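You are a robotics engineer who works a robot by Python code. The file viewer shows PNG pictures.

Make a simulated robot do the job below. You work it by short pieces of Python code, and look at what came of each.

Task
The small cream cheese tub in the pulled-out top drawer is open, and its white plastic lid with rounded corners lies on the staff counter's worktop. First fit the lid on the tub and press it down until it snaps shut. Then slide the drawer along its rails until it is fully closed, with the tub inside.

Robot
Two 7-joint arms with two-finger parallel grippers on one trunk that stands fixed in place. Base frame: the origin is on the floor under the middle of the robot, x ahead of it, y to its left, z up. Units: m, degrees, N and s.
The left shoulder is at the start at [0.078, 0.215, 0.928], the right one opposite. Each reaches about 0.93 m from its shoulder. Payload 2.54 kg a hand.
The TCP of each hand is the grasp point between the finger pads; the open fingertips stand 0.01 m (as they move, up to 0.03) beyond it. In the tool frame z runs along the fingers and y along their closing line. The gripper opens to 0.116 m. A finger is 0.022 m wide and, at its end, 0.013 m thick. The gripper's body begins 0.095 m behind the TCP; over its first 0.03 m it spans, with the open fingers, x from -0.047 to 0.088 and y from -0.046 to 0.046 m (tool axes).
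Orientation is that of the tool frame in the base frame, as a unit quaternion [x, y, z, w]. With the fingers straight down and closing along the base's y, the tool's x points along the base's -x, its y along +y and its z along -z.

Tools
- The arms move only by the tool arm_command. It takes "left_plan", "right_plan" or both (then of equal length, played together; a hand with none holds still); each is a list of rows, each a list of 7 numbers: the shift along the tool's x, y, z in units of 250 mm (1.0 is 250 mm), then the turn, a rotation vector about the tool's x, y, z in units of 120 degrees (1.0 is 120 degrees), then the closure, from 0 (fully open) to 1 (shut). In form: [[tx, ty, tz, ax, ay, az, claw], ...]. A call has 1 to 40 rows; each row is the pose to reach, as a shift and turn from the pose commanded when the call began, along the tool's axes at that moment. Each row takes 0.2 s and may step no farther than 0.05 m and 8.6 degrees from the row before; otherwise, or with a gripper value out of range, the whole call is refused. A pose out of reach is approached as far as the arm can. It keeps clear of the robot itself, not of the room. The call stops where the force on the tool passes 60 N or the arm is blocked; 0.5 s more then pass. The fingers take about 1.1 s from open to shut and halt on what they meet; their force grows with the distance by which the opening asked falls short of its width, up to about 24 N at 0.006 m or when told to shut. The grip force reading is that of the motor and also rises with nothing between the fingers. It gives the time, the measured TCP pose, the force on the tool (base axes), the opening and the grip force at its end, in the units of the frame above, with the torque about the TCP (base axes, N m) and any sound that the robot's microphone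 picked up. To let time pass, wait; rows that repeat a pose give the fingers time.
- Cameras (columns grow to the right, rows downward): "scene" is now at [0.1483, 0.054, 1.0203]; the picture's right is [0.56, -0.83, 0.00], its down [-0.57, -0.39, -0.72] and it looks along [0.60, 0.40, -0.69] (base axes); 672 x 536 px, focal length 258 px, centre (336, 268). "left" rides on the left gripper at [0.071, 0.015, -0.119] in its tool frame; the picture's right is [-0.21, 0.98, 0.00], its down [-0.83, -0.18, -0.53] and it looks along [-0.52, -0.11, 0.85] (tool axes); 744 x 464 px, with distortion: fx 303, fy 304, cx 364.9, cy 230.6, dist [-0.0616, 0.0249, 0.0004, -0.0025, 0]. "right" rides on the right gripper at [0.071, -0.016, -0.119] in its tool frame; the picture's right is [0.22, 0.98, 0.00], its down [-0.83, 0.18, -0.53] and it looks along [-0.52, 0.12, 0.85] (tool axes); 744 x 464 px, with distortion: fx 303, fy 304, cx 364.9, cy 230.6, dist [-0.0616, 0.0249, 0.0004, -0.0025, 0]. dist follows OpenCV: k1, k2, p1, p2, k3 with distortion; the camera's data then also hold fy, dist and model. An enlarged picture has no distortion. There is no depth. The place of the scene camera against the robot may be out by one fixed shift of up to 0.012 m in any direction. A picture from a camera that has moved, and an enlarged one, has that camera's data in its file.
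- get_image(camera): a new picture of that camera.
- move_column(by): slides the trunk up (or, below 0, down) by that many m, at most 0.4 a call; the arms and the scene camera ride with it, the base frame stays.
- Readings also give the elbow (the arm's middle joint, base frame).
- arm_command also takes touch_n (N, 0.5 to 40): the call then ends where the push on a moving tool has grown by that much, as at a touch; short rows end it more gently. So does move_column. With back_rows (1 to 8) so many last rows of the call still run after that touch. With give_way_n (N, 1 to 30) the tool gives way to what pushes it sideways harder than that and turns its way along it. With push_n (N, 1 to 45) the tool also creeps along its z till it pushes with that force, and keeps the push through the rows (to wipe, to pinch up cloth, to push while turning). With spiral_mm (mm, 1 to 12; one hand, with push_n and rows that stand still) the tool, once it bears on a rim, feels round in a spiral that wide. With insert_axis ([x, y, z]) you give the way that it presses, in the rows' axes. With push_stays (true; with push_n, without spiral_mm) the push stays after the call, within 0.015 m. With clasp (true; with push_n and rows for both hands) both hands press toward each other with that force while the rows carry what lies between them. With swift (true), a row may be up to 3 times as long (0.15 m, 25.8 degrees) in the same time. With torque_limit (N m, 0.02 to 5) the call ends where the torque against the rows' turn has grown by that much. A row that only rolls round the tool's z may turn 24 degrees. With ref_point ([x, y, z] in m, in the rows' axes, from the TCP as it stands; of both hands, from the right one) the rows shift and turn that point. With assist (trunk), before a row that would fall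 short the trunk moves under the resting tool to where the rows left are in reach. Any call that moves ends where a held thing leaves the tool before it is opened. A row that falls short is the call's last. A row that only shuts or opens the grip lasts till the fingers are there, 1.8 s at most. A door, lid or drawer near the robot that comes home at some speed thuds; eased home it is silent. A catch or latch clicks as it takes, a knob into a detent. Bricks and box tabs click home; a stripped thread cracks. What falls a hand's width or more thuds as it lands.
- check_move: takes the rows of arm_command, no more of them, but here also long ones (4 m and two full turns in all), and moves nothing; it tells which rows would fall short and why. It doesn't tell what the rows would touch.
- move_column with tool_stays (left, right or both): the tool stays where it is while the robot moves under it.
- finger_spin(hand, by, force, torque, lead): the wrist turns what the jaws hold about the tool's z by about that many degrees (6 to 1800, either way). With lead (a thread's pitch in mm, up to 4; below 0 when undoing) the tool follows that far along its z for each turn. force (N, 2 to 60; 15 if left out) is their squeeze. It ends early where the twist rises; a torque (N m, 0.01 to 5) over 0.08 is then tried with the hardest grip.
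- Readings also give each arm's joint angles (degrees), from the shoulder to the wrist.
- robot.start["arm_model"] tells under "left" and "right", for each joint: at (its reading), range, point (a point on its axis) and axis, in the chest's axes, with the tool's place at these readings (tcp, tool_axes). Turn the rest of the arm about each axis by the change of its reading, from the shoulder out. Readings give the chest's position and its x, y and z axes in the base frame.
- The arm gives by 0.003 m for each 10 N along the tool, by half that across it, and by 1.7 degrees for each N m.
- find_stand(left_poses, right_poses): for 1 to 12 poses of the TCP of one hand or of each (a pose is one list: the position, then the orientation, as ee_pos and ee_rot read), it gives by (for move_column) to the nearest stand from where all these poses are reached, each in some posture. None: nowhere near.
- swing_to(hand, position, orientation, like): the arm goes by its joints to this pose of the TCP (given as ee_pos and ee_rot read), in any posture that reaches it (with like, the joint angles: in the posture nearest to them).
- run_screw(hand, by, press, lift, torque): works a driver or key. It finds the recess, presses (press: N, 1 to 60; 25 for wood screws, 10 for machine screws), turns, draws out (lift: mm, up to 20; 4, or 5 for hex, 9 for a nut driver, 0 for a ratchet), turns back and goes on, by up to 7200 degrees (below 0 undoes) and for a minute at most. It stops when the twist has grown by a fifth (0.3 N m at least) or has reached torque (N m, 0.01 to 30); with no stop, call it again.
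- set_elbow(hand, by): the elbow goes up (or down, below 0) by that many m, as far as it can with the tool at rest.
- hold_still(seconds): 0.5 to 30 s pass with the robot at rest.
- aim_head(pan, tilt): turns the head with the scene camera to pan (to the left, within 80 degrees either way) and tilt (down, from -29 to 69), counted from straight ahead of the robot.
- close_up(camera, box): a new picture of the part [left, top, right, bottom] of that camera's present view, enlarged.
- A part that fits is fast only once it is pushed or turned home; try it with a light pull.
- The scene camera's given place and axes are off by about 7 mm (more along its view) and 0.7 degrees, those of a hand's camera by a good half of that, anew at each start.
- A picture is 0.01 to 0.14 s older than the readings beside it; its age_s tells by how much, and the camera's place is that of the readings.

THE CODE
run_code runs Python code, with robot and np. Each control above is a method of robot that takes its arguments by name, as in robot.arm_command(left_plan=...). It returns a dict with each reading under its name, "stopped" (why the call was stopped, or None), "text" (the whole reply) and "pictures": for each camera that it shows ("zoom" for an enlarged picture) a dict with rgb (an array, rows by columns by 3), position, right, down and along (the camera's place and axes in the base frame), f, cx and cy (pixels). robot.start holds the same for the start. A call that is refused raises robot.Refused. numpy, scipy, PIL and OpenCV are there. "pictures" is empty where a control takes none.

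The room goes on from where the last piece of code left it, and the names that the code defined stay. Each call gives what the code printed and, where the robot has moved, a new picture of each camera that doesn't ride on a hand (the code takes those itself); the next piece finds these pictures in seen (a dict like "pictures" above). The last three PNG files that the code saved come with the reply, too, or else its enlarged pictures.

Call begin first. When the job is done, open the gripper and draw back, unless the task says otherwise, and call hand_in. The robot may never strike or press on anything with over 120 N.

Request:
begin()

```text
The code runs in /workdir/runs/start0.
clock: 0.0
left_ee_pos: [0.3354, 0.4371, 1.1436]
left_ee_rot: [0.001, 1.0, 0.0, 0.0]
left_force: [-0.1, 0.6, 0.1]
left_torque: [0.0, 0.0, 0.03]
left_gripper_width: 0.1161
left_finger_force: 0.0
left_joint angles: [12.2, 146.7, 4.4, 77.3, 145.0, -115.2, -3.7]
left_elbow: [0.0341, 0.4088, 1.2199]
right_ee_pos: [0.3315, 0.0377, 1.1296]
right_ee_rot: [0.001, 1.0, 0.001, 0.0]
right_force: [0.5, -0.4, 0.2]
right_torque: [-0.01, -0.02, 0.02]
right_gripper_width: 0.1161
right_finger_force: 0.1
right_joint angles: [142.2, 10.7, -78.8, 77.4, -39.3, 115.2, -95.7]
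right_elbow: [0.2868, -0.2607, 1.2039]
trunk travel left (down, up): [-0.165, 0.124]
chest position: [0.0485, 0.0001, 0.9287]
chest axes: [[1.0, -0.0004, 0.0], [0.0004, 1.0, 0.0], [0.0, 0.0, 1.0]]
head pan, tilt: [34.0, 43.8]
at 0 s; pictures: scene
```

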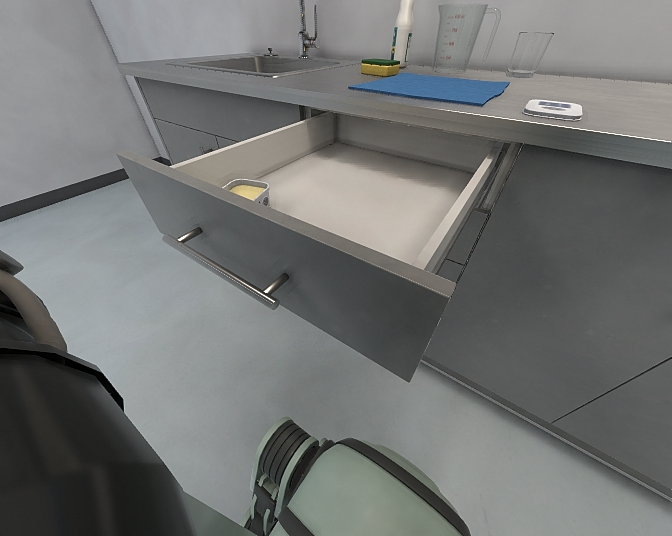

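```python
from PIL import Image
import json
print(robot.start.keys())
print(robot.start['arm_model'])
def save(p,name):
    Image.fromarray(p['rgb']).save(name)
def meta(p): return {k:v for k,v in p.items() if k!='rgb'}
P0={}
for c in ['scene','left','right']:
    r=robot.get_image(camera=c); P0[c]=r['pictures'][c]; print(meta(P0[c]))
save(P0['left'],'l.png'); save(P0['right'],'r.png')
z=robot.close_up(camera='scene',box=[180,130,320,240]); print(meta(z['pictures']['zoom'])); save(z['pictures']['zoom'],'z.png')
```

```text
dict_keys(['stopped', 'text', 'clock', 'left_ee_pos', 'left_ee_rot', 'left_force', 'left_torque', 'left_gripper_width', 'left_finger_force', 'left_joint angles', 'left_elbow', 'right_ee_pos', 'right_ee_rot', 'right_force', 'right_torque', 'right_gripper_width', 'right_finger_force', 'right_joint angles', 'right_elbow', 'trunk travel left (down, up)', 'chest position', 'chest axes', 'head pan, tilt', 'pictures', 'arm_model'])
{'left': {'at': [12.17, 146.66, 4.41, 77.27, 144.98, -115.17, -3.73], 'range': [[-66.0, 170.0], [-23.0, 147.0], [-147.0, 147.0], [2.0, 144.0], [-164.0, 164.0], [-115.0, 115.0], [-172.0, 172.0]], 'point': [[0.03, 0.1506, 0.0], [0.03, 0.215, 0.0], [0.0115, 0.2727, 0.0858], [-0.0123, 0.4061, 0.2909], [0.0783, 0.4234, 0.352], [0.2871, 0.4369, 0.4503], [0.2871, 0.4369, 0.3953]], 'axis': [[0.0, -1.0, 0.0], [0.9775, 0.0, 0.2108], [0.1761, -0.5496, -0.8167], [0.1907, 0.833, -0.5194], [-0.9032, -0.0584, -0.4252], [0.0645, -0.9979, 0.0], [0.0, 0.0, 1.0]], 'slides': [False, False, False, False, False, False, False], 'tcp': [0.2871, 0.4369, 0.2153], 'tool_axes': [[-1.0, 0.0005, 0.0], [0.0005, 1.0, 0.0], [0.0, 0.0, -1.0]]}, 'right': {'at': [142.18, 10.72, -78.77, 77.37, -39.33, 115.16, -95.75], 'range': [[-66.0, 170.0], [-23.0, 147.0], [-147.0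, 147.0], [2.0, 144.0], [-164.0, 164.0], [-115.0, 115.0], [-172.0, 172.0]], 'point': [[0.03, -0.1506, 0.0], [0.03, -0.215, 0.0], [0.0933, -0.2345, 0.0815], [0.24, -0.2609, 0.2769], [0.2618, -0.1708, 0.3374], [0.2828, 0.0372, 0.4361], [0.2829, 0.0373, 0.3811]], 'axis': [[0.0, -1.0, 0.0], [0.79, 0.0, -0.6132], [0.6024, -0.1861, 0.7762], [-0.7971, -0.1913, 0.5728], [0.0908, 0.8998, 0.4268], [-0.9949, 0.1006, -0.0004], [0.0006, 0.0018, -1.0]], 'slides': [False, False, False, False, False, False, False], 'tcp': [0.283, 0.0376, 0.2011], 'tool_axes': [[-1.0, 0.0005, -0.0006], [0.0005, 1.0, 0.0018], [0.0006, 0.0018, -1.0]]}}
{'position': array([0.1483, 0.054 , 1.0203]), 'right': array([ 0.5586, -0.8295,  0.    ]), 'down': array([-0.5742, -0.3867, -0.7217]), 'along': array([ 0.5986,  0.4031, -0.6922]), 'f': 257.7, 'cx': 336.0, 'cy': 268.0, 'age_s': 0.104}
{'position': array([0.265 , 0.4517, 1.2621]), 'right': array([ 0.215 ,  0.9766, -0.    ]), 'down': array([ 0.8261, -0.1818,  0.5335]), 'along': array([ 0.521 , -0.1147, -0.8459]), 'f': 303.0, 'cx': 364.9, 'cy': 230.6, 'fy': 304.0, 'dist': array([-0.0616,  0.0249,  0.0004, -0.0025,  0.    ]), 'model': 'radial', 'age_s': 0.099}
{'position': array([0.2611, 0.0212, 1.2484]), 'right': array([-0.2148,  0.9766,  0.0028]), 'down': array([0.8253, 0.1801, 0.5352]), 'along': array([ 0.5223,  0.1173, -0.8447]), 'f': 303.0, 'cx': 364.9, 'cy': 230.6, 'fy': 304.0, 'dist': array([-0.0616,  0.0249,  0.0004, -0.0025,  0.    ]), 'model': 'radial', 'age_s': 0.086}
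{'position': array([0.1483, 0.054 , 1.0203]), 'right': array([ 0.5586, -0.8295,  0.    ]), 'down': array([-0.5742, -0.3867, -0.7217]), 'along': array([ 0.5986,  0.4031, -0.6922]), 'f': 1237.1, 'cx': 748.8, 'cy': 666.4, 'age_s': 0.104}
at 0 s; pictures: l.png, r.png, z.png
```

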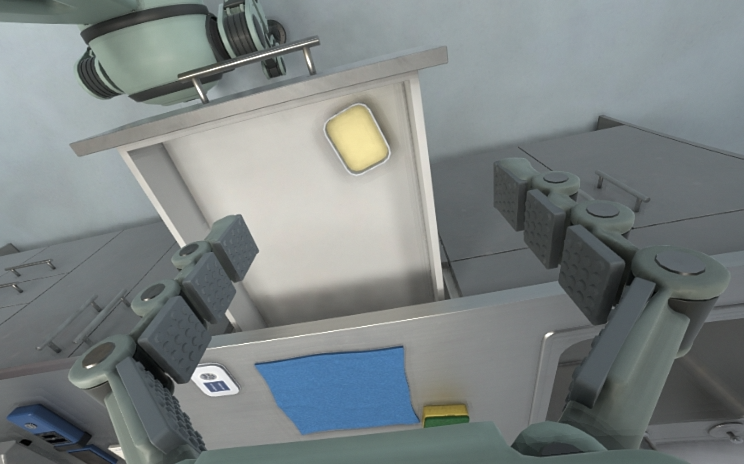

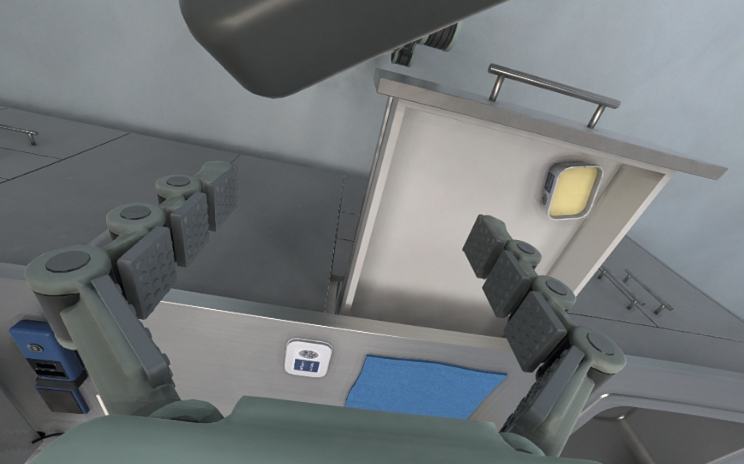

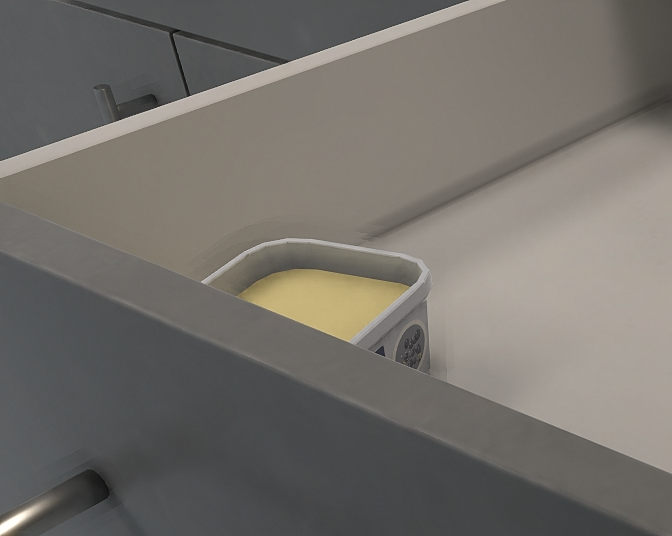

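```python
import cv2
from scipy.spatial.transform import Rotation as Rot
def ray(p,u,v):
    fy=p.get('fy',p['f'])
    if 'dist' in p and p['dist'] is not None:
        K=np.array([[p['f'],0,p['cx']],[0,fy,p['cy']],[0,0,1]])
        x,y=cv2.undistortPointsIter(np.array([[[u,v]]],float),K,np.array(p['dist']),None,None,(3,100,1e-9))[0,0]
    else:
        x=(u-p['cx'])/p['f']; y=(v-p['cy'])/fy
    d=np.array(p['along'])+x*np.array(p['right'])+y*np.array(p['down'])
    return np.array(p['position']),d/np.linalg.norm(d)
def onz(p,u,v,z):
    o,d=ray(p,u,v); return o+d*(z-o[2])/d[2]
def tri(*obs):
    A=np.zeros((3,3));b=np.zeros(3);R=[]
    for p,u,v in obs:
        o,d=ray(p,u,v);M=np.eye(3)-np.outer(d,d);A+=M;b+=M@o;R.append((o,M))
    X=np.linalg.solve(A,b)
    return X,[round(float(np.linalg.norm(M@(X-o))),4) for o,M in R]
def proj(p,X):
    X=np.atleast_2d(X)-np.array(p['position'])
    c=np.stack([X@np.array(p['right']),X@np.array(p['down']),X@np.array(p['along'])],1)
    fy=p.get('fy',p['f'])
    K=np.array([[p['f'],0,p['cx']],[0,fy,p['cy']],[0,0,1]])
    dist=np.array(p['dist']) if p.get('dist') is not None else np.zeros(5)
    return cv2.projectPoints(c,np.zeros(3),np.zeros(3),K,dist)[0][:,0]
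def zoom(cam,box,name=None):
    p=robot.close_up(camera=cam,box=[int(b) for b in box])['pictures']['zoom']
    if name: save(p,name)
    return p
np.set_printoptions(precision=4,suppress=True)
zt_l=zoom('left',[295,90,425,190],'a.png'); zt_r=zoom('right',[510,140,640,240],'b.png'); zl_r=zoom('right',[250,320,370,400],'c.png')
print(meta(zt_l),zt_l['rgb'].shape);print(meta(zt_r));print(meta(zl_r))
print(tri((P0['left'],357,138),(P0['right'],574,190)))
print(tri((P0['left'],214,379),(P0['right'],307,358),(P0['scene'],553,108)))
```

```text
{'position': array([0.265 , 0.4517, 1.2621]), 'right': array([ 0.215 ,  0.9766, -0.    ]), 'down': array([ 0.8261, -0.1818,  0.5335]), 'along': array([ 0.521 , -0.1147, -0.8459]), 'f': 1373.0, 'cx': 393.1, 'cy': 645.4, 'age_s': 0.099} (462, 744, 3)
{'position': array([0.2611, 0.0212, 1.2484]), 'right': array([-0.2148,  0.9766,  0.0028]), 'down': array([0.8253, 0.1801, 0.5352]), 'along': array([ 0.5223,  0.1173, -0.8447]), 'f': 1345.7, 'cx': -595.1, 'cy': 418.9, 'age_s': 0.086}
{'position': array([0.2611, 0.0212, 1.2484]), 'right': array([-0.2148,  0.9766,  0.0028]), 'down': array([0.8253, 0.1801, 0.5352]), 'along': array([ 0.5223,  0.1173, -0.8447]), 'f': 1688.0, 'cx': 682.6, 'cy': -498.9, 'age_s': 0.086}
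(array([0.3874, 0.4125, 0.7932]), [0.0006, 0.0006])
(array([0.7606, 0.0278, 0.913 ]), [0.0015, 0.0044, 0.0034])
at 0 s; pictures: a.png, b.png, c.png
```

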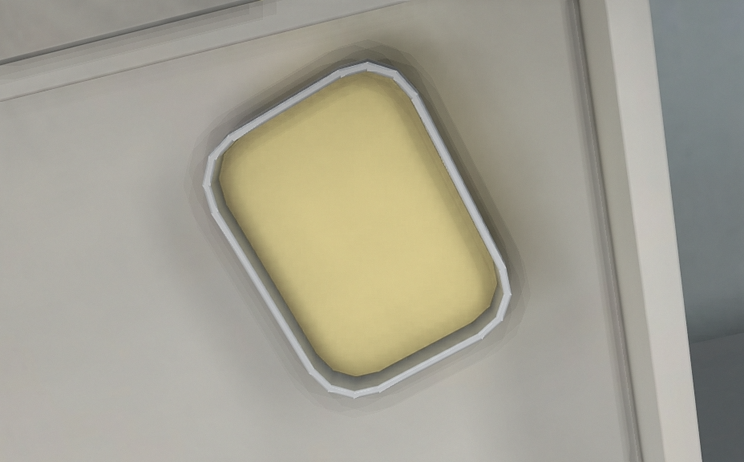

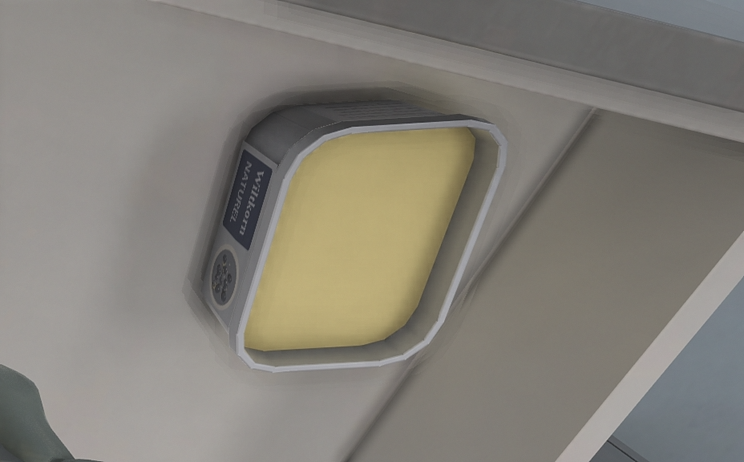

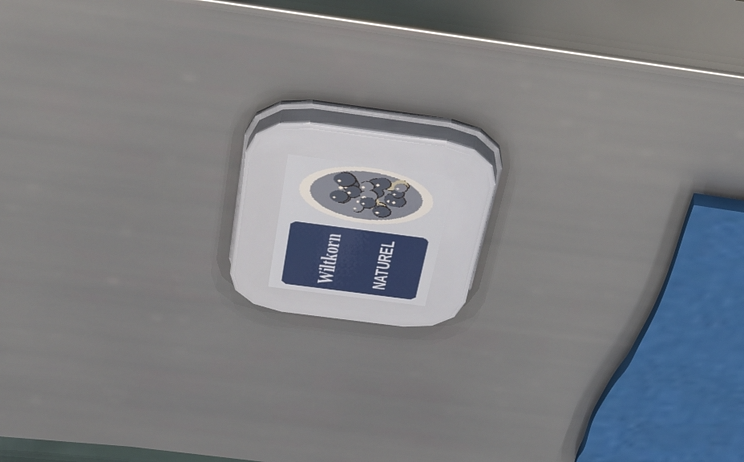

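```python
zl_s=zoom('scene',[513,82,597,142],'a.png')
print(meta(zl_s))
# rim
for a,b in [((363,62),(490,122)),((355,397),(273,371)),((205,180),(312,130)),((510,295),(410,358))]:
    print(tri((zt_l,*a),(zt_r,*b)))
print('tub')
for uv in [(232,133),(335,73),(417,93),(506,266),(482,337),(381,391),(310,373),(211,214)]: print(onz(zt_l,*uv,0.80))
print('lid')
for uv in [(307,123),(440,140),(495,180),(468,293),(400,326),(272,310),(230,262),(244,152)]: print(onz(zl_r,*uv,0.915))
print('drawer front')
print(tri((P0['left'],447,47),(P0['right'],727,168),(P0['scene'],117,154)))
print(tri((P0['left'],70,144),(P0['right'],380,78),(P0['scene'],449,296)))
print('handle')
print(tri((P0['left'],318,41),(P0['right'],619,104),(P0['scene'],165,238)))
print(tri((P0['left'],180,77),(P0['right'],490,68),(P0['scene'],275,304)))
```

```text
{'position': array([0.1483, 0.054 , 1.0203]), 'right': array([ 0.5586, -0.8295,  0.    ]), 'down': array([-0.5742, -0.3867, -0.7217]), 'along': array([ 0.5986,  0.4031, -0.6922]), 'f': 2061.9, 'cx': -1416.0, 'cy': 1516.0, 'age_s': 0.104}
(array([0.3379, 0.4262, 0.7985]), [0.0014, 0.0014])
(array([0.4415, 0.3992, 0.8084]), [0.0005, 0.0005])
(array([0.3578, 0.3675, 0.7989]), [0.0026, 0.0026])
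(array([0.426 , 0.4586, 0.795 ]), [0.0045, 0.0045])
tub
[0.3479 0.3803 0.8   ]
[0.3375 0.417  0.8   ]
[0.3488 0.441  0.8   ]
[0.4094 0.4591 0.8   ]
[0.4322 0.4466 0.8   ]
[0.444  0.4079 0.8   ]
[0.4321 0.3848 0.8   ]
[0.3712 0.3664 0.8   ]
lid
[0.7108 0.0039 0.915 ]
[0.7102 0.0446 0.915 ]
[0.726  0.0642 0.915 ]
[0.7869 0.0648 0.915 ]
[0.8104 0.0451 0.915 ]
[0.8103 0.002  0.915 ]
[ 0.7864 -0.0138  0.915 ]
[ 0.7287 -0.0138  0.915 ]
drawer front
(array([0.2901, 0.538 , 0.875 ]), [0.0036, 0.0057, 0.0043])
(array([0.2906, 0.0504, 0.8773]), [0.0024, 0.0041, 0.0036])
handle
(array([0.2499, 0.3924, 0.8098]), [0.0013, 0.0046, 0.0039])
(array([0.2501, 0.1947, 0.8079]), [0.0029, 0.0057, 0.0044])
at 0 s; pictures: a.png
```

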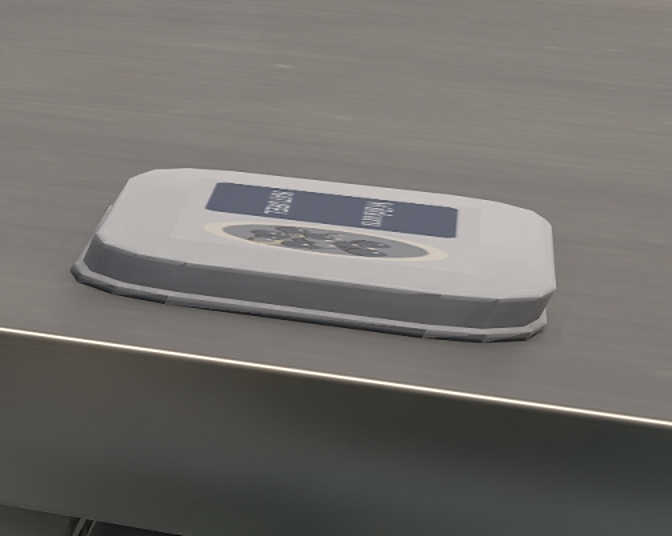

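```python
R0=Rot.from_quat([0,1,0,0])
def ori(yaw=0,tilt=0,roll=0):
    # tilt>0: fingers point forward (away from the robot)
    return Rot.from_euler('z',yaw,degrees=True)*Rot.from_euler('y',-tilt,degrees=True)*Rot.from_euler('x',roll,degrees=True)*R0
print(ori(0,10).as_matrix())
for x in [0.745,0.76]:
  for t in [0,5,8,10,12,15,20]:
    r=robot.find_stand(left_poses=[[x,0.025,0.925]+list(ori(0,t).as_quat()),[x,0.025,0.97]+list(ori(0,t).as_quat()),[0.39,0.413,0.82]+list(ori(17,t).as_quat())])
    print(x,t,r['text'])
```

```text
[[-0.9848  0.      0.1736]
 [ 0.      1.      0.    ]
 [-0.1736  0.     -0.9848]]
0.745 0 by: None
0.745 5 by: None
0.745 8 by: None
0.745 10 by: None
0.745 12 by: None
0.745 15 by: None
0.745 20 by: 0.1
0.76 0 by: None
0.76 5 by: None
0.76 8 by: None
0.76 10 by: None
0.76 12 by: None
0.76 15 by: None
0.76 20 by: 0.1
at 0 s; pictures: scene
```

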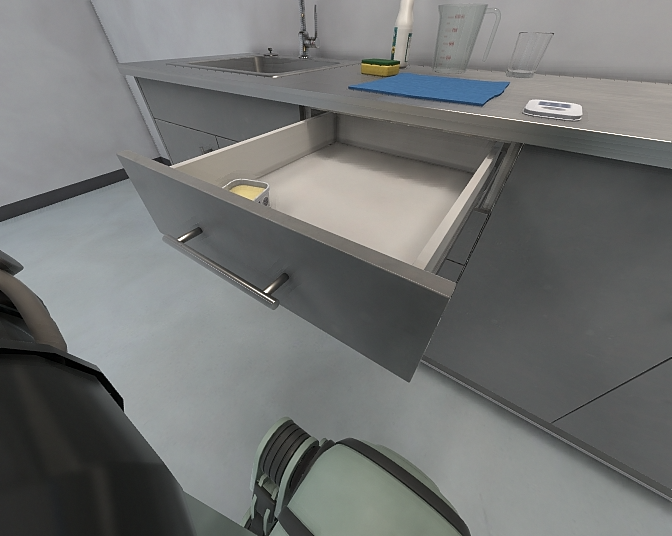

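```python
from scipy.optimize import least_squares
AM=robot.start['arm_model']
def fk(hand,q,chest):
    m=AM[hand]; R=np.eye(3); t=np.zeros(3); pts=[]
    for i in range(7):
        p=np.array(m['point'][i]); a=np.array(m['axis'][i]); a=a/np.linalg.norm(a)
        pts.append(R@p+t+chest)
        Ri=Rot.from_rotvec(a*np.radians(q[i]-m['at'][i])).as_matrix()
        t=R@(p-Ri@p)+t; R=R@Ri
    return R@np.array(m['tcp'])+t+chest, R@np.array(m['tool_axes']).T, pts
def ik(hand,pos,rot,chest,q0=None,w=1e-5):
    m=AM[hand]; lo,hi=np.array(m['range']).T
    if q0 is None: q0=np.array(m['at'])
    q0=np.clip(q0,lo+1e-3,hi-1e-3)
    def f(q):
        p,R,_=fk(hand,q,chest)
        return np.r_[p-pos,0.3*(Rot.from_matrix(R)*rot.inv()).as_rotvec(),w*(q-q0)*0.1]
    s=least_squares(f,q0,bounds=(lo,hi))
    return s.x,np.linalg.norm(s.fun[:6])
ch=np.array([0.0485,0,0.9287])
for dz in [0.1,0.12]:
  for x in [0.745,0.76]:
    for t in [5,10,15,20]:
        q,e=ik('left',np.array([x,0.025,0.925]),ori(0,t),ch+[0,0,dz]); print(dz,x,t,q.round(0),round(e,4))
for x in [0.745,0.76]:
  for t in [5,10,12,15,18]:
    r=robot.find_stand(left_poses=[[x,0.025,0.925]+list(ori(0,t).as_quat())])
    print(x,t,r['text'])
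for t in [0,10,20]:
    print(t,robot.find_stand(left_poses=[[0.39,0.413,0.82]+list(ori(17,t).as_quat())])['text'])
    print(ik('left',np.array([0.39,0.413,0.82]),ori(17,t),ch+[0,0,.12]))
```

```text
0.1 0.745 5 [-66. 147.  73.  84. 106. -70.  48.] 0.1397
0.1 0.745 10 [-66. 147.  73.  86. 102. -67.  50.] 0.129
0.1 0.745 15 [-66. 147.  73.  87.  97. -65.  53.] 0.1187
0.1 0.745 20 [-66. 147.  73.  89.  93. -63.  56.] 0.1091
0.1 0.76 5 [-66. 147.  72.  83. 106. -68.  47.] 0.1484
0.1 0.76 10 [-66. 147.  72.  85. 102. -66.  49.] 0.1374
0.1 0.76 15 [-66. 147.  72.  86.  98. -64.  52.] 0.127
0.1 0.76 20 [-66. 147.  72.  88.  93. -62.  54.] 0.1172
0.12 0.745 5 [-66. 147.  71.  85. 106. -67.  49.] 0.1401
0.12 0.745 10 [-66. 147.  71.  87. 102. -65.  51.] 0.1295
0.12 0.745 15 [-66. 147.  70.  88.  97. -63.  53.] 0.1194
0.12 0.745 20 [-66. 147.  70.  90.  93. -61.  56.] 0.1101
0.12 0.76 5 [-66. 147.  70.  84. 106. -66.  47.] 0.1488
0.12 0.76 10 [-66. 147.  70.  86. 102. -64.  50.] 0.138
0.12 0.76 15 [-66. 147.  70.  87.  98. -62.  52.] 0.1278
0.12 0.76 20 [-66. 147.  70.  89.  93. -59.  55.] 0.1182
0.745 5 by: None
0.745 10 by: None
0.745 12 by: None
0.745 15 by: 0.1
0.745 18 by: 0.1
0.76 5 by: None
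0.76 10 by: None
0.76 12 by: None
0.76 15 by: None
0.76 18 by: 0.1
0 by: 0.0
(array([ -4.0787, 119.5016, -13.203 , 122.0864, 108.2963, -60.8194,
        41.8609]), np.float64(3.6272646994945046e-08))
10 by: 0.0
(array([  7.5427, 118.0964, -23.3611, 129.624 ,  95.4708, -55.0821,
        49.9103]), np.float64(5.435107061047864e-08))
20 by: 0.0
(array([ 20.2174, 116.4594, -35.8259, 136.5799,  79.3926, -51.4493,
        59.2997]), np.float64(7.38407079306545e-08))
at 0 s; pictures: scene
```

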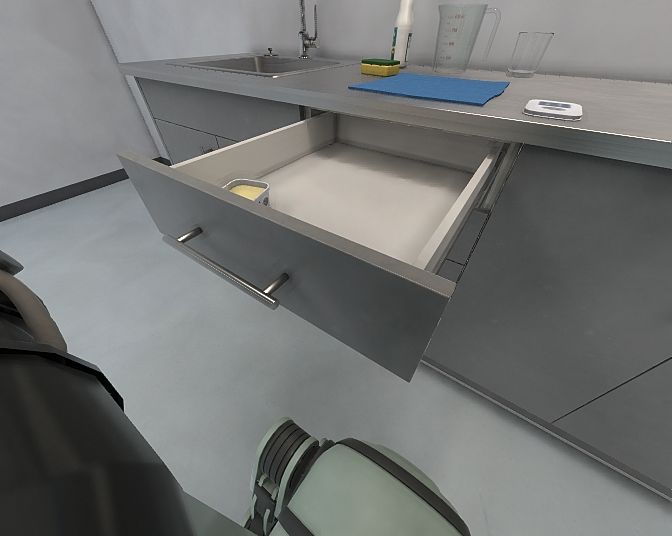

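```python
rng=np.random.default_rng(0)
def ikms(hand,pos,rot,chest,n=12):
    lo,hi=np.array(AM[hand]['range']).T; out=[]
    for i in range(n):
        q,e=ik(hand,np.array(pos),rot,chest,rng.uniform(lo,hi)); out.append((e,q))
    out.sort(key=lambda a:round(a[0],4)); return out
for hand in ['left','right']:
  for x in [0.745,0.76]:
    for t in [10,15,20]:
        o=ikms(hand,[x,0.025,0.925],ori(0,t),ch+[0,0,0.12],8)
        print(hand,x,t,[(round(e,4),q.round(0)) for e,q in o[:3]])
```

```text
left 0.745 10 [(np.float64(0.0), array([ 113.,   -3., -133.,   40.,  133.,  -76.,   31.])), (np.float64(0.0), array([  93.,    2.,  -72.,   40., -108.,   96., -144.])), (np.float64(0.0), array([  99.,    3.,  -87.,   40.,  -94.,   91., -143.]))]
left 0.745 15 [(np.float64(0.0), array([  75.,  -14.,  -12.,   50.,    4., -110.,   19.])), (np.float64(0.0), array([  79.,   -3.,  -36.,   50.,   32., -107.,   30.])), (np.float64(0.0), array([  82.,   -0.,  -45.,   50.,   42., -104.,   34.]))]
left 0.745 20 [(np.float64(0.0), array([  81.,    4.,  -52.,   58.,   47., -100.,   39.])), (np.float64(0.0), array([  70.,  -16.,   -8.,   58.,   -4., -109.,   16.])), (np.float64(0.0528), array([ 101.,  -18.,  147.,    2.,   30.,   86., -162.]))]
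left 0.76 10 [(np.float64(0.0), array([  85.,  -13.,  -14.,   30.,   10., -105.,   19.])), (np.float64(0.1128), array([  98.,  -10.,  -10.,    2., -164.,   91.,  172.])), (np.float64(0.1128), array([  98.,  -10.,  -10.,    2., -164.,   91.,  172.]))]
left 0.76 15 [(np.float64(0.0), array([102.,   4., -98.,  43.,  94., -83.,  39.])), (np.float64(0.0), array([ 96.,   4., -81.,  43.,  78., -89.,  38.])), (np.float64(0.0), array([ 102.,    4.,  -96.,   43.,  -88.,   83., -141.]))]
left 0.76 20 [(np.float64(0.0), array([ 105.,    8., -102.,   52.,  -86.,   77., -136.])), (np.float64(0.0), array([ 105.,    7., -104.,   52.,   95.,  -76.,   44.])), (np.float64(0.0), array([ 111.,    5., -117.,   52.,  108.,  -70.,   43.]))]
right 0.745 10 [(np.float64(0.0), array([ 98.,  -7., -84.,  28.,  84., -91.,  35.])), (np.float64(0.0), array([ 111.,  -12., -141.,   28.,  -37.,   78., -151.])), (np.float64(0.0), array([ 91., -10., -52.,  28.,  50., -99.,  32.]))]
right 0.745 15 [(np.float64(0.0), array([  79.,  -15.,  -20.,   41.,   12., -106.,   26.])), (np.float64(0.0244), array([ 101.,  -22.,  147.,    2., -149.,  -87.,   21.])), (np.float64(0.0848), array([113., -23., 147.,  33.,  48.,  74., 172.]))]
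right 0.745 20 [(np.float64(0.0), array([  73.,  -19.,  -12.,   51.,   -2., -106.,   22.])), (np.float64(0.0), array([  77.,  -10.,  -32.,   51.,   22., -104.,   32.])), (np.float64(0.0), array([  75.,  -13.,  -25.,   51.,   14., -105.,   28.]))]
right 0.76 10 [(np.float64(0.0011), array([  96.,  -21.,   15.,    7.,  164.,   93., -161.])), (np.float64(0.0011), array([ 96., -20.,  -3.,   7.,   2., -93.,  20.])), (np.float64(0.0011), array([ 101.,  -17., -115.,    7.,  -65.,   88., -157.]))]
right 0.76 15 [(np.float64(0.0), array([  82.,  -23.,    4.,   33.,  -13., -101.,   17.])), (np.float64(0.0), array([  83.,  -18.,  -13.,   33.,    5., -101.,   22.])), (np.float64(0.0), array([  82.,  -20.,   -7.,   33.,   -1., -101.,   21.]))]
right 0.76 20 [(np.float64(0.0), array([ 119.,  -10., -147.,   44.,  -36.,   61., -145.])), (np.float64(0.0), array([  76.,  -23.,   -1.,   44.,  -12., -102.,   17.])), (np.float64(0.0), array([102.,   0., -97.,  44.,  90., -79.,  45.]))]
at 0 s; pictures: none, as the robot has not moved
```

```python
S={}
def upd(r):
    for k,v in r.items():
        if k not in('pictures',): S[k]=v
    return r
upd(robot.start)
def pose(h): return np.array(S[h+'_ee_pos']),Rot.from_quat(S[h+'_ee_rot'])
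CL={'left':0.0,'right':0.0}
def rows_to(h,pos,rot=None,claw=None,step=0.03,astep=6,n=None,hold=0):
    p0,r0=pose(h)
    if rot is None: rot=r0
    if claw is None: claw=CL[h]
    d=r0.inv().apply(np.array(pos)-p0); rv=np.degrees((r0.inv()*rot).as_rotvec())
    if n is None: n=max(1,int(np.ceil(max(np.linalg.norm(d)/step,np.linalg.norm(rv)/astep))))
    rows=[list(d*(i/n)/0.25)+list(rv*(i/n)/120)+[claw] for i in range(1,n+1)]
    rows+= [rows[-1]]*hold
    return [[float(x) for x in r] for r in rows]
def rep(h):
    p,r=pose(h); e=(r*R0.inv()).as_euler('ZYX',degrees=True)
    print(h,'pos',p,'yaw,tilt,roll',np.array([e[0],-e[1],e[2]]).round(2),'F',S[h+'_force'],'T',S[h+'_torque'],'w',S[h+'_gripper_width'],'gf',S[h+'_finger_force'],'stop',S['stopped'],'q',S[h+'_joint angles'],'chest z',S['chest position'][2])
def go(h,pos,rot=None,claw=None,step=0.03,astep=6,n=None,hold=0,text=False,**kw):
    rows=rows_to(h,pos,rot,claw,step,astep,n,hold)
    r=upd(robot.arm_command(**{h+'_plan':rows},**kw))
    if claw is not None: CL[h]=claw
    rep(h)
    if text or r['stopped'] or 'sound' in r['text'] or 'short' in r['text']: print(r['text'])
    return r
def chk(h,pos,rot=None,**kw):
    print(robot.check_move(**{h+'_plan':rows_to(h,pos,rot,**kw)})['text'])
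def img(c,name=None):
    p=robot.get_image(camera=c)['pictures'][c]
    if name: save(p,name)
    return p
r=upd(robot.move_column(by=0.12)); print(r['text'])
chk('right',[0.33,-0.25,1.25])
```

```text
clock: 2.0
left_ee_pos: [0.3351, 0.4371, 1.2643]
left_ee_rot: [0.0, 1.0, 0.0, 0.0]
left_force: [0.5, 0.3, 0.9]
left_torque: [0.03, 0.0, 0.01]
left_gripper_width: 0.1161
left_finger_force: 0.2
left_joint angles: [12.1, 146.6, 4.5, 77.2, 145.0, -115.2, -3.8]
left_elbow: [0.0372, 0.405, 1.3376]
right_ee_pos: [0.3317, 0.0365, 1.2478]
right_ee_rot: [0.001, 1.0, 0.001, 0.0]
right_force: [0.4, 0.4, -0.8]
right_torque: [0.01, 0.01, 0.01]
right_gripper_width: 0.1161
right_finger_force: 0.1
right_joint angles: [142.1, 10.7, -78.8, 77.3, -39.4, 115.2, -95.7]
right_elbow: [0.2844, -0.2587, 1.3239]
trunk travel left (down, up): [-0.285, 0.004]
chest position: [0.0475, 0.0, 1.0483]
chest axes: [[1.0, 0.0, -0.0002], [0.0, 1.0, -0.0001], [0.0002, 0.0001, 1.0]]
head pan, tilt: [34.0, 43.8]
right hand would fall short: row 9, 10 (row 9: joint 1, 6 at its end (1 is at the shoulder); short by 0.028 m and 0.0 degrees; another posture of the arm reaches the last pose; with assist the robot looks for a place from which the rows are in reach)
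at 2 s; pictures: scene
```

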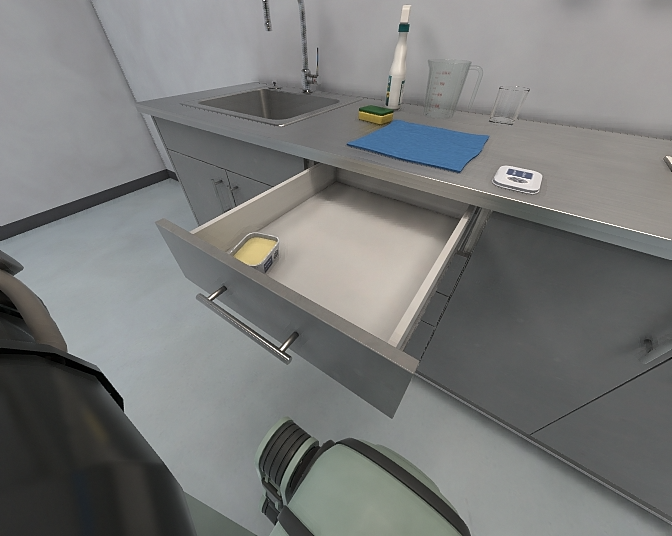

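```python
chk('right',[0.36,-0.25,1.12])
ch=np.array(S['chest position'])
q=np.array([96,4,-81,43,78,-89,38.])
for pos,o in [([0.755,0.025,0.925],ori(0,10)),([0.74,0.025,0.98],ori(0,10)),([0.6,0.2,1.0],ori(8,10)),([0.45,0.35,1.0],ori(17,10)),([0.39,0.413,0.95],ori(17,10)),([0.39,0.413,0.82],ori(17,10))]:
    q,e=ik('left',np.array(pos),o,ch,q); print(pos,q.round(0),round(e,4),fk('left',q,ch)[2][3])
```

```text
every row is in reach
[0.755, 0.025, 0.925] [ 97.  -0. -80.  33.  80. -93.  33.] 0.0 [0.4245 0.1926 1.0932]
[0.74, 0.025, 0.98] [101.   0. -79.  35.  82. -97.  34.] 0.0 [0.4202 0.1978 1.1205]
[0.6, 0.2, 1.0] [ 100.   41.  -75.   90.   89. -107.   57.] 0.0 [0.3495 0.4294 1.1026]
[0.45, 0.35, 1.0] [ 102.   74.  -71.  116.   98. -111.   60.] 0.0 [0.1889 0.5461 1.0784]
[0.39, 0.413, 0.95] [  93.   92.  -68.  125.   97. -104.   49.] 0.0 [0.0804 0.5655 1.0559]
[0.39, 0.413, 0.82] [ 78.  98. -78. 129.  84. -82.  50.] 0.0 [0.0523 0.5646 1.0581]
at 2 s; pictures: scene
```

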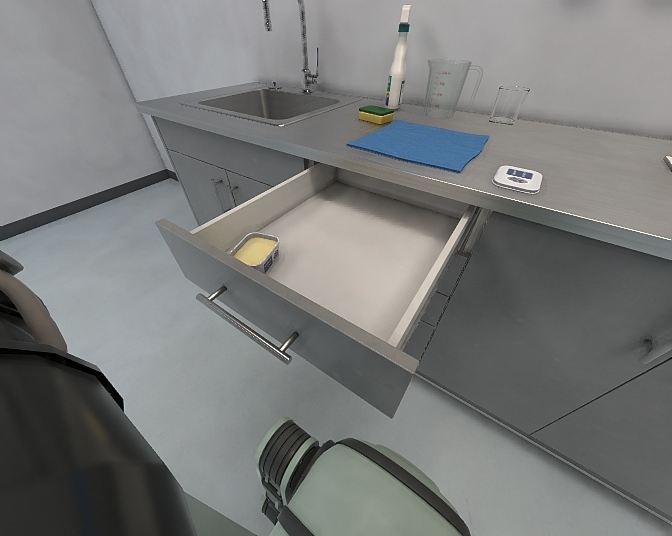

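```python
go('right',[0.36,-0.25,1.12])
r=upd(robot.swing_to(hand='left',position=[0.42,0.40,1.0],orientation=list(ori(17,10).as_quat()),like=[95,85,-68,120,97,-108,52])); print(r['text'])
T=[]
T.append(img('left','a.png'))
```

```text
right pos [ 0.36   -0.2483  1.1214] yaw,tilt,roll [-0.    0.11  0.34] F [0.5, 0.1, 0.8] T [-0.04, 0.01, 0.03] w 0.1161 gf 0.1 stop None q [140.8, 59.7, -94.0, 112.1, -48.5, 115.2, -118.7] chest z 1.0483
clock: 8.3
left_ee_pos: [0.4194, 0.4004, 0.9997]
left_ee_rot: [-0.146, 0.985, 0.014, 0.088]
left_force: [-0.1, -0.6, 0.5]
left_torque: [-0.03, 0.0, 0.04]
left_gripper_width: 0.1161
left_finger_force: 0.0
left_joint angles: [86.7, 82.6, -54.0, 117.9, 97.1, -112.9, 52.3]
left_elbow: [0.1437, 0.5623, 1.065]
right_ee_pos: [0.3599, -0.2483, 1.1215]
right_ee_rot: [0.0, 1.0, 0.002, 0.0]
right_force: [0.0, -0.1, 1.1]
right_torque: [0.01, -0.01, -0.03]
right_gripper_width: 0.1161
right_finger_force: 0.0
right_joint angles: [140.8, 60.1, -94.7, 113.0, -48.9, 114.5, -118.7]
right_elbow: [0.2012, -0.508, 1.2033]
trunk travel left (down, up): [-0.285, 0.004]
chest position: [0.0469, -0.0009, 1.0559]
chest axes: [[1.0, -0.0001, -0.0001], [0.0001, 1.0, -0.0001], [0.0001, 0.0001, 1.0]]
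head pan, tilt: [34.0, 43.8]
at 8 s; pictures: scene, a.png
```

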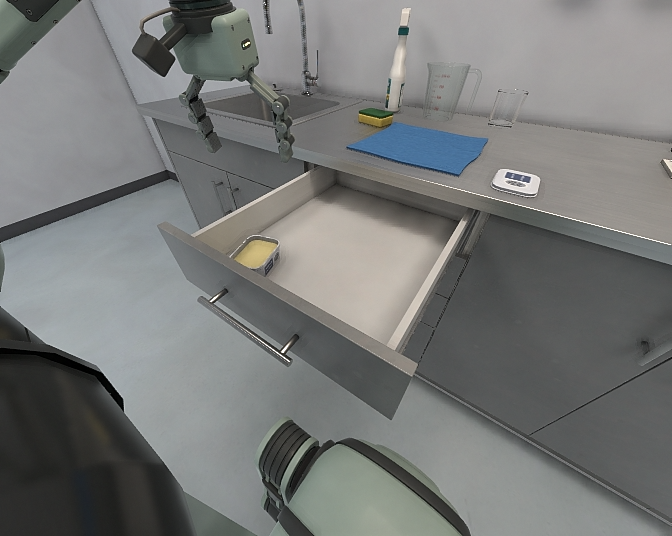

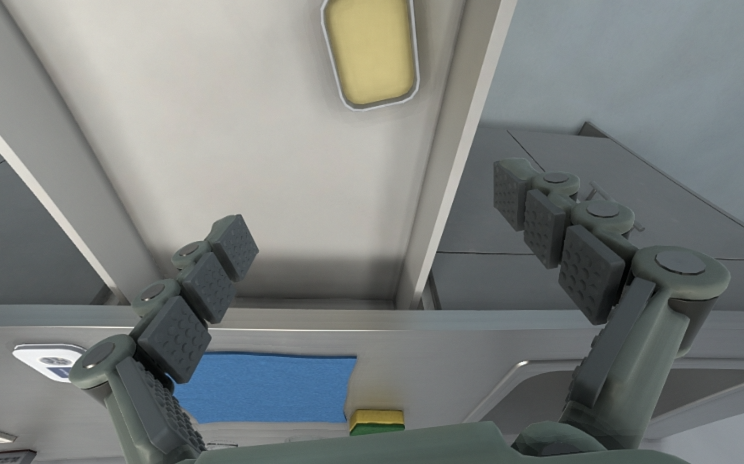

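```python
T=[]; TZ=[]
def zoom_at(cam,X,half,name=None):
    p=img(cam); X=np.array(X)
    pts=proj(p,[X+half*np.array(d) for d in [(1,1,0),(1,-1,0),(-1,1,0),(-1,-1,0)]])
    lo=pts.min(0); hi=pts.max(0); H,W=p['rgb'].shape[:2]
    box=[max(0,lo[0]),max(0,lo[1]),min(W,hi[0]),min(H,hi[1])]
    return p,zoom(cam,box,name)
tubc=np.array([0.39,0.413,0.80])
for i,(pos,o) in enumerate([([0.385,0.412,0.92],ori(17,10)),([0.39,0.32,0.92],ori(17,0)),([0.37,0.47,0.93],ori(5,0))]):
    go('left',pos,o,hold=1)
    p,z=zoom_at('left',tubc,0.06,'abc'[i]+'.png'); T.append(p); TZ.append(z)
```

```text
left pos [0.3852 0.41   0.9214] yaw,tilt,roll [16.85  9.62 -0.03] F [-0.5, -0.6, 0.7] T [-0.01, -0.02, -0.02] w 0.1161 gf 0.0 stop None q [77.8, 95.8, -59.6, 127.5, 94.9, -97.3, 49.1] chest z 1.0559
left pos [0.3916 0.3203 0.9213] yaw,tilt,roll [17.25  0.13  0.1 ] F [0.0, 0.8, 0.3] T [0.02, 0.02, -0.01] w 0.1161 gf 0.1 stop None q [78.0, 77.8, -57.7, 126.7, 100.4, -108.0, 67.2] chest z 1.0559
left pos [0.3672 0.4709 0.9286] yaw,tilt,roll [ 5.04  0.21 -0.35] F [0.2, -0.5, -0.3] T [-0.02, 0.02, 0.03] w 0.1161 gf 0.0 stop None q [76.3, 97.4, -58.3, 115.5, 99.9, -105.2, 25.0] chest z 1.052
at 13 s; pictures: scene, a.png, b.png, c.png
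```

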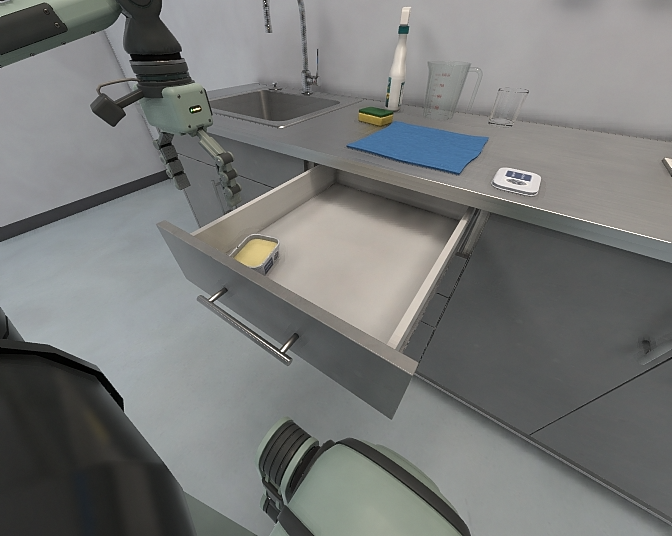

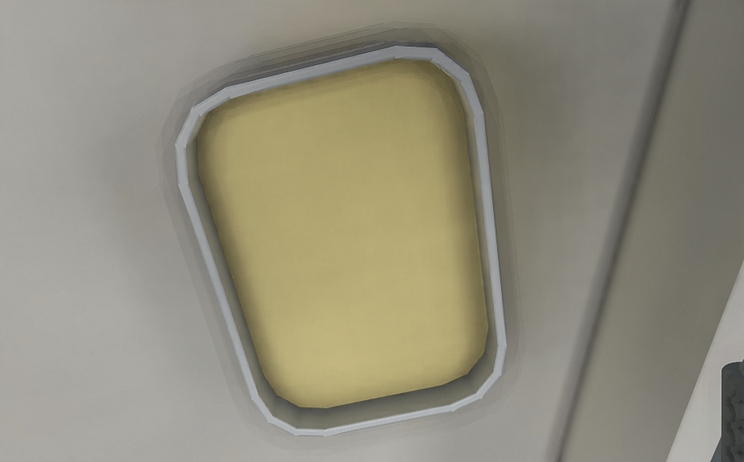

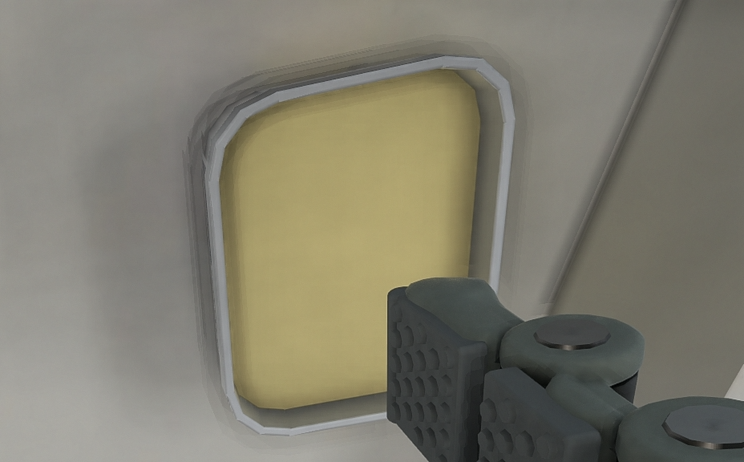

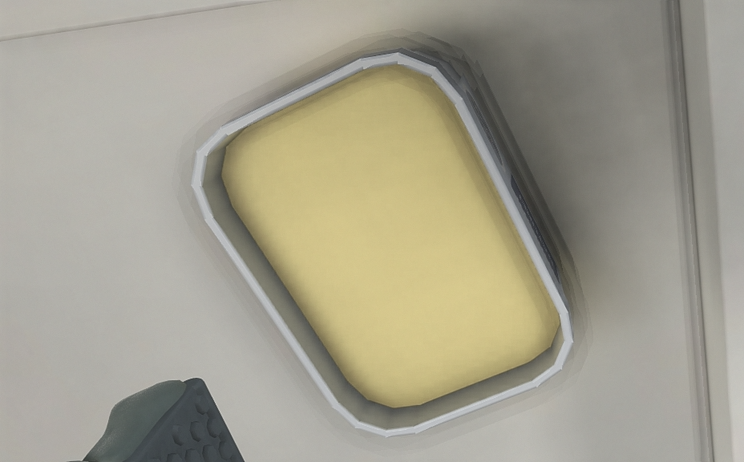

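```python
from scipy.ndimage import map_coordinates, gaussian_filter
from scipy.optimize import minimize
def rect(p,c,z,yaw=0,half=0.065,res=0.0002):
    # image: up = +x' (yaw), right = -y'
    n=int(2*half/res); s=(np.arange(n)-n/2+0.5)*res
    U,V=np.meshgrid(s,s); a=np.radians(yaw); ex=np.array([np.cos(a),np.sin(a)]); ey=np.array([-np.sin(a),np.cos(a)])
    XY=np.array(c[:2])+(-V)[...,None]*ex+(-U)[...,None]*ey
    X=np.concatenate([XY,np.full((n,n,1),z)],2).reshape(-1,3)
    uv=proj(p,X).reshape(n,n,2).astype(np.float32)
    return cv2.remap(p['rgb'],uv[...,0]-0.5,uv[...,1]-0.5,cv2.INTER_CUBIC)
def outline(cx,cy,z,yaw,a,b,r,n=8,corners=True):
    pts=[];nrm=[]
    V=[]
    for k,(sx,sy) in enumerate([(1,1),(-1,1),(-1,-1),(1,-1)]):
        for j in range(4):
            t=np.radians(90*k+30*j); V.append([sx*(a-r)+r*np.cos(t),sy*(b-r)+r*np.sin(t)])
    V=np.array(V)
    for i in range(16):
        A,B=V[i],V[(i+1)%16]; d=B-A; L=np.linalg.norm(d)
        m=n*3 if i%4==3 else n//2
        if i%4!=3 and not corners: continue
        for s in (np.arange(m)+0.5)/m: pts.append(A+d*s); nrm.append([d[1]/L,-d[0]/L])
    pts=np.array(pts);nrm=np.array(nrm); t=np.radians(yaw); M=np.array([[np.cos(t),-np.sin(t)],[np.sin(t),np.cos(t)]])
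    P=np.c_[pts@M.T+[cx,cy],np.full(len(pts),z)]; N=np.c_[nrm@M.T,np.zeros(len(pts))]
    return P,N
def blue(p): return gaussian_filter(p['rgb'][...,2].astype(float),1.2)
def samp(im,uv): return map_coordinates(im,[uv[:,1]-0.5,uv[:,0]-0.5],order=1,mode='nearest')
def rim_pts(p,par,w=0.004):
    P,N=outline(*par); im=blue(p); s=np.linspace(-w,w,81); out=[]
    for X,n in zip(P,N):
        uv=proj(p,X+s[:,None]*n); v=samp(im,uv); k=v.argmax()
        th=v[k]-0.5*(v[k]-max(v[:k+1].min(),v[k:].min()))
        if v[k]-max(v[:k+1].min(),v[k:].min())<10: out.append([np.nan]*2); continue
        i=k;j=k
        while i>0 and v[i]>th:i-=1
        while j<80 and v[j]>th:j+=1
        out.append((uv[i]+uv[j])/2)
    return np.array(out)
def fit_rim(views,par,fixz=None):
    par=np.array(par,float)
    for it in range(3):
        obs=[rim_pts(p,par,0.005 if it==0 else 0.003) for p in views]
        RR=[[ (ray(p,*uv) if np.isfinite(uv[0]) else None) for uv in o] for p,o in zip(views,obs)]
        def f(x):
            P,N=outline(*x); res=[]
            for R in RR:
                for X,n,r in zip(P,N,R):
                    if r is None: continue
                    o,d=r; Y=o+d*(x[2]-o[2])/d[2]; res.append((Y-X)@n*1000)
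            if fixz is not None: res.append((x[2]-fixz)*1e6)
            return np.array(res)
        s=least_squares(f,par,loss='soft_l1',f_scale=0.3,x_scale=[1,1,1,1000,1,1,1]); par=s.x
    return par,np.median(np.abs(s.fun))
par0=[0.39,0.413,0.80,17,0.048,0.037,0.018]
par,e=fit_rim(TZ,par0); print(par,e)
for v in TZ+[zt_l,zt_r]: print(fit_rim([v],par,fixz=par[2]))
Image.fromarray(np.hstack([rect(v,par[:2],par[2],par[3]) for v in TZ])).save('a.png')
```

```text
[ 0.3861  0.4129  0.81   16.3941  0.0483  0.0371  0.0175] 0.291977256820085
(array([ 0.3843,  0.4112,  0.81  , 16.3827,  0.0477,  0.0367,  0.017 ]), np.float64(0.028878168398798133))
(array([ 0.3865,  0.4134,  0.81  , 16.5077,  0.0484,  0.0374,  0.0175]), np.float64(0.048413190704796584))
(array([ 0.386 ,  0.4131,  0.81  , 16.3956,  0.0481,  0.037 ,  0.0172]), np.float64(0.0330887718027718))
(array([ 0.3878,  0.4136,  0.81  , 16.3762,  0.0479,  0.0368,  0.0171]), np.float64(0.027829693887174996))
(array([ 0.3899,  0.4037,  0.81  , 16.0187,  0.0472,  0.0364,  0.0169]), np.float64(0.03366334631049419))
at 13 s; pictures: a.png
```

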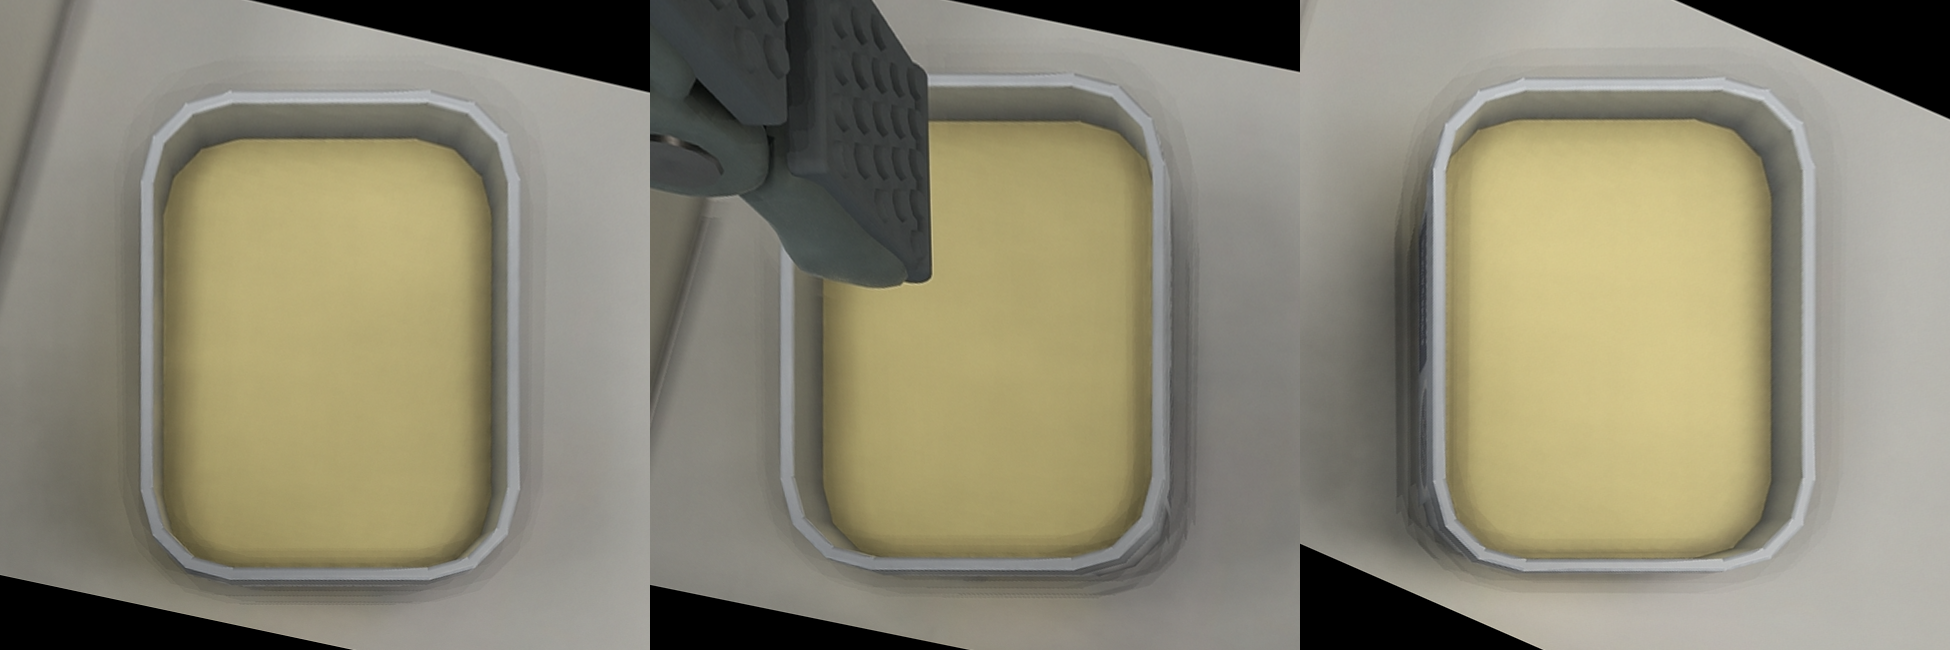

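```python
views=[([0.40,0.42,0.93],ori(-35,0)),([0.39,0.43,0.92],ori(-70,-5)),([0.39,0.413,0.91],ori(17,-12)),([0.39,0.40,0.92],ori(60,5)),([0.40,0.39,0.92],ori(100,0)),([0.39,0.413,0.91],ori(17,0,12)),([0.385,0.412,0.90],ori(17,10))]
for i,(pos,o) in enumerate(views):
    t=robot.check_move(left_plan=rows_to('left',pos,o))['text']
    if 'every row' not in t: print(i,t); continue
    go('left',pos,o,hold=3)
    p,z=zoom_at('left',tubc+[-0.004,0,0.008],0.06); T.append(p); TZ.append(z)
    print(fit_rim([z],par,fixz=par[2]))
ims=[cv2.resize(z['rgb'],(372,231)) for z in TZ[3:]]
while len(ims)%4: ims.append(ims[0]*0)
Image.fromarray(np.vstack([np.hstack(ims[i:i+4]) for i in range(0,len(ims),4)])).save('a.png')
```

```text
left pos [0.4021 0.4197 0.9277] yaw,tilt,roll [-34.91  -0.29   0.15] F [-0.3, 0.5, -0.7] T [0.03, 0.03, 0.01] w 0.1161 gf 0.0 stop None q [78.5, 87.2, -59.2, 116.1, 98.1, -107.8, -5.0] chest z 1.0549
(array([ 0.3877,  0.4161,  0.81  , 16.301 ,  0.0482,  0.0372,  0.0174]), np.float64(0.04069574826307488))
left pos [0.3904 0.4319 0.9198] yaw,tilt,roll [-70.19  -5.21  -0.16] F [0.1, 0.2, 0.2] T [0.0, 0.01, 0.04] w 0.1161 gf 0.1 stop None q [76.5, 88.0, -58.5, 118.3, 95.1, -110.1, -39.8] chest z 1.0549
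(array([ 0.3904,  0.4173,  0.81  , 16.3996,  0.0482,  0.0372,  0.0173]), np.float64(0.03589608396810411))
left pos [0.3889 0.4115 0.9112] yaw,tilt,roll [ 16.96 -11.88  -0.32] F [0.3, 0.3, 0.6] T [-0.02, -0.01, 0.0] w 0.1161 gf 0.0 stop None q [73.1, 83.4, -57.4, 111.0, 103.2, -113.5, 47.7] chest z 1.0549
(array([ 0.3875,  0.4124,  0.81  , 16.3679,  0.0483,  0.0371,  0.0172]), np.float64(0.03263750498018284))
left pos [0.39   0.3991 0.9201] yaw,tilt,roll [60.05  5.09  0.1 ] F [0.1, 0.7, 0.4] T [0.0, 0.02, -0.05] w 0.1161 gf 0.1 stop None q [73.4, 87.7, -54.5, 123.9, 95.0, -106.7, 96.1] chest z 1.0549
(array([ 0.3858,  0.4086,  0.81  , 16.5018,  0.0481,  0.0371,  0.0172]), np.float64(0.02774279764355587))
left pos [0.4003 0.3908 0.9194] yaw,tilt,roll [99.98 -0.16  0.01] F [0.6, -0.2, -0.8] T [0.0, -0.03, -0.03] w 0.1161 gf 0.0 stop None q [78.2, 85.6, -59.8, 119.7, 98.8, -106.3, 135.1] chest z 1.0549
(array([ 0.3906,  0.4079,  0.81  , 16.3025,  0.048 ,  0.0372,  0.0173]), np.float64(0.062305486748925706))
left pos [0.3895 0.4133 0.9098] yaw,tilt,roll [17.    0.06 12.07] F [-0.1, -0.6, 0.5] T [0.03, 0.01, -0.02] w 0.1161 gf 0.0 stop None q [74.8, 83.0, -58.3, 122.3, 90.1, -114.9, 54.2] chest z 1.0549
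(array([ 0.387 ,  0.4124,  0.81  , 16.5004,  0.0485,  0.0372,  0.0172]), np.float64(0.03933236774847355))
left pos [0.3841 0.4119 0.9013] yaw,tilt,roll [17.07  9.9   0.26] F [0.5, 0.1, 0.2] T [0.0, -0.01, 0.01] w 0.1161 gf 0.0 stop None q [70.3, 97.4, -55.6, 128.5, 93.5, -93.7, 49.0] chest z 1.0498
(array([ 0.3858,  0.4118,  0.81  , 16.4166,  0.0478,  0.0368,  0.017 ]), np.float64(0.02949998327622645))
at 30 s; pictures: scene, a.png
```

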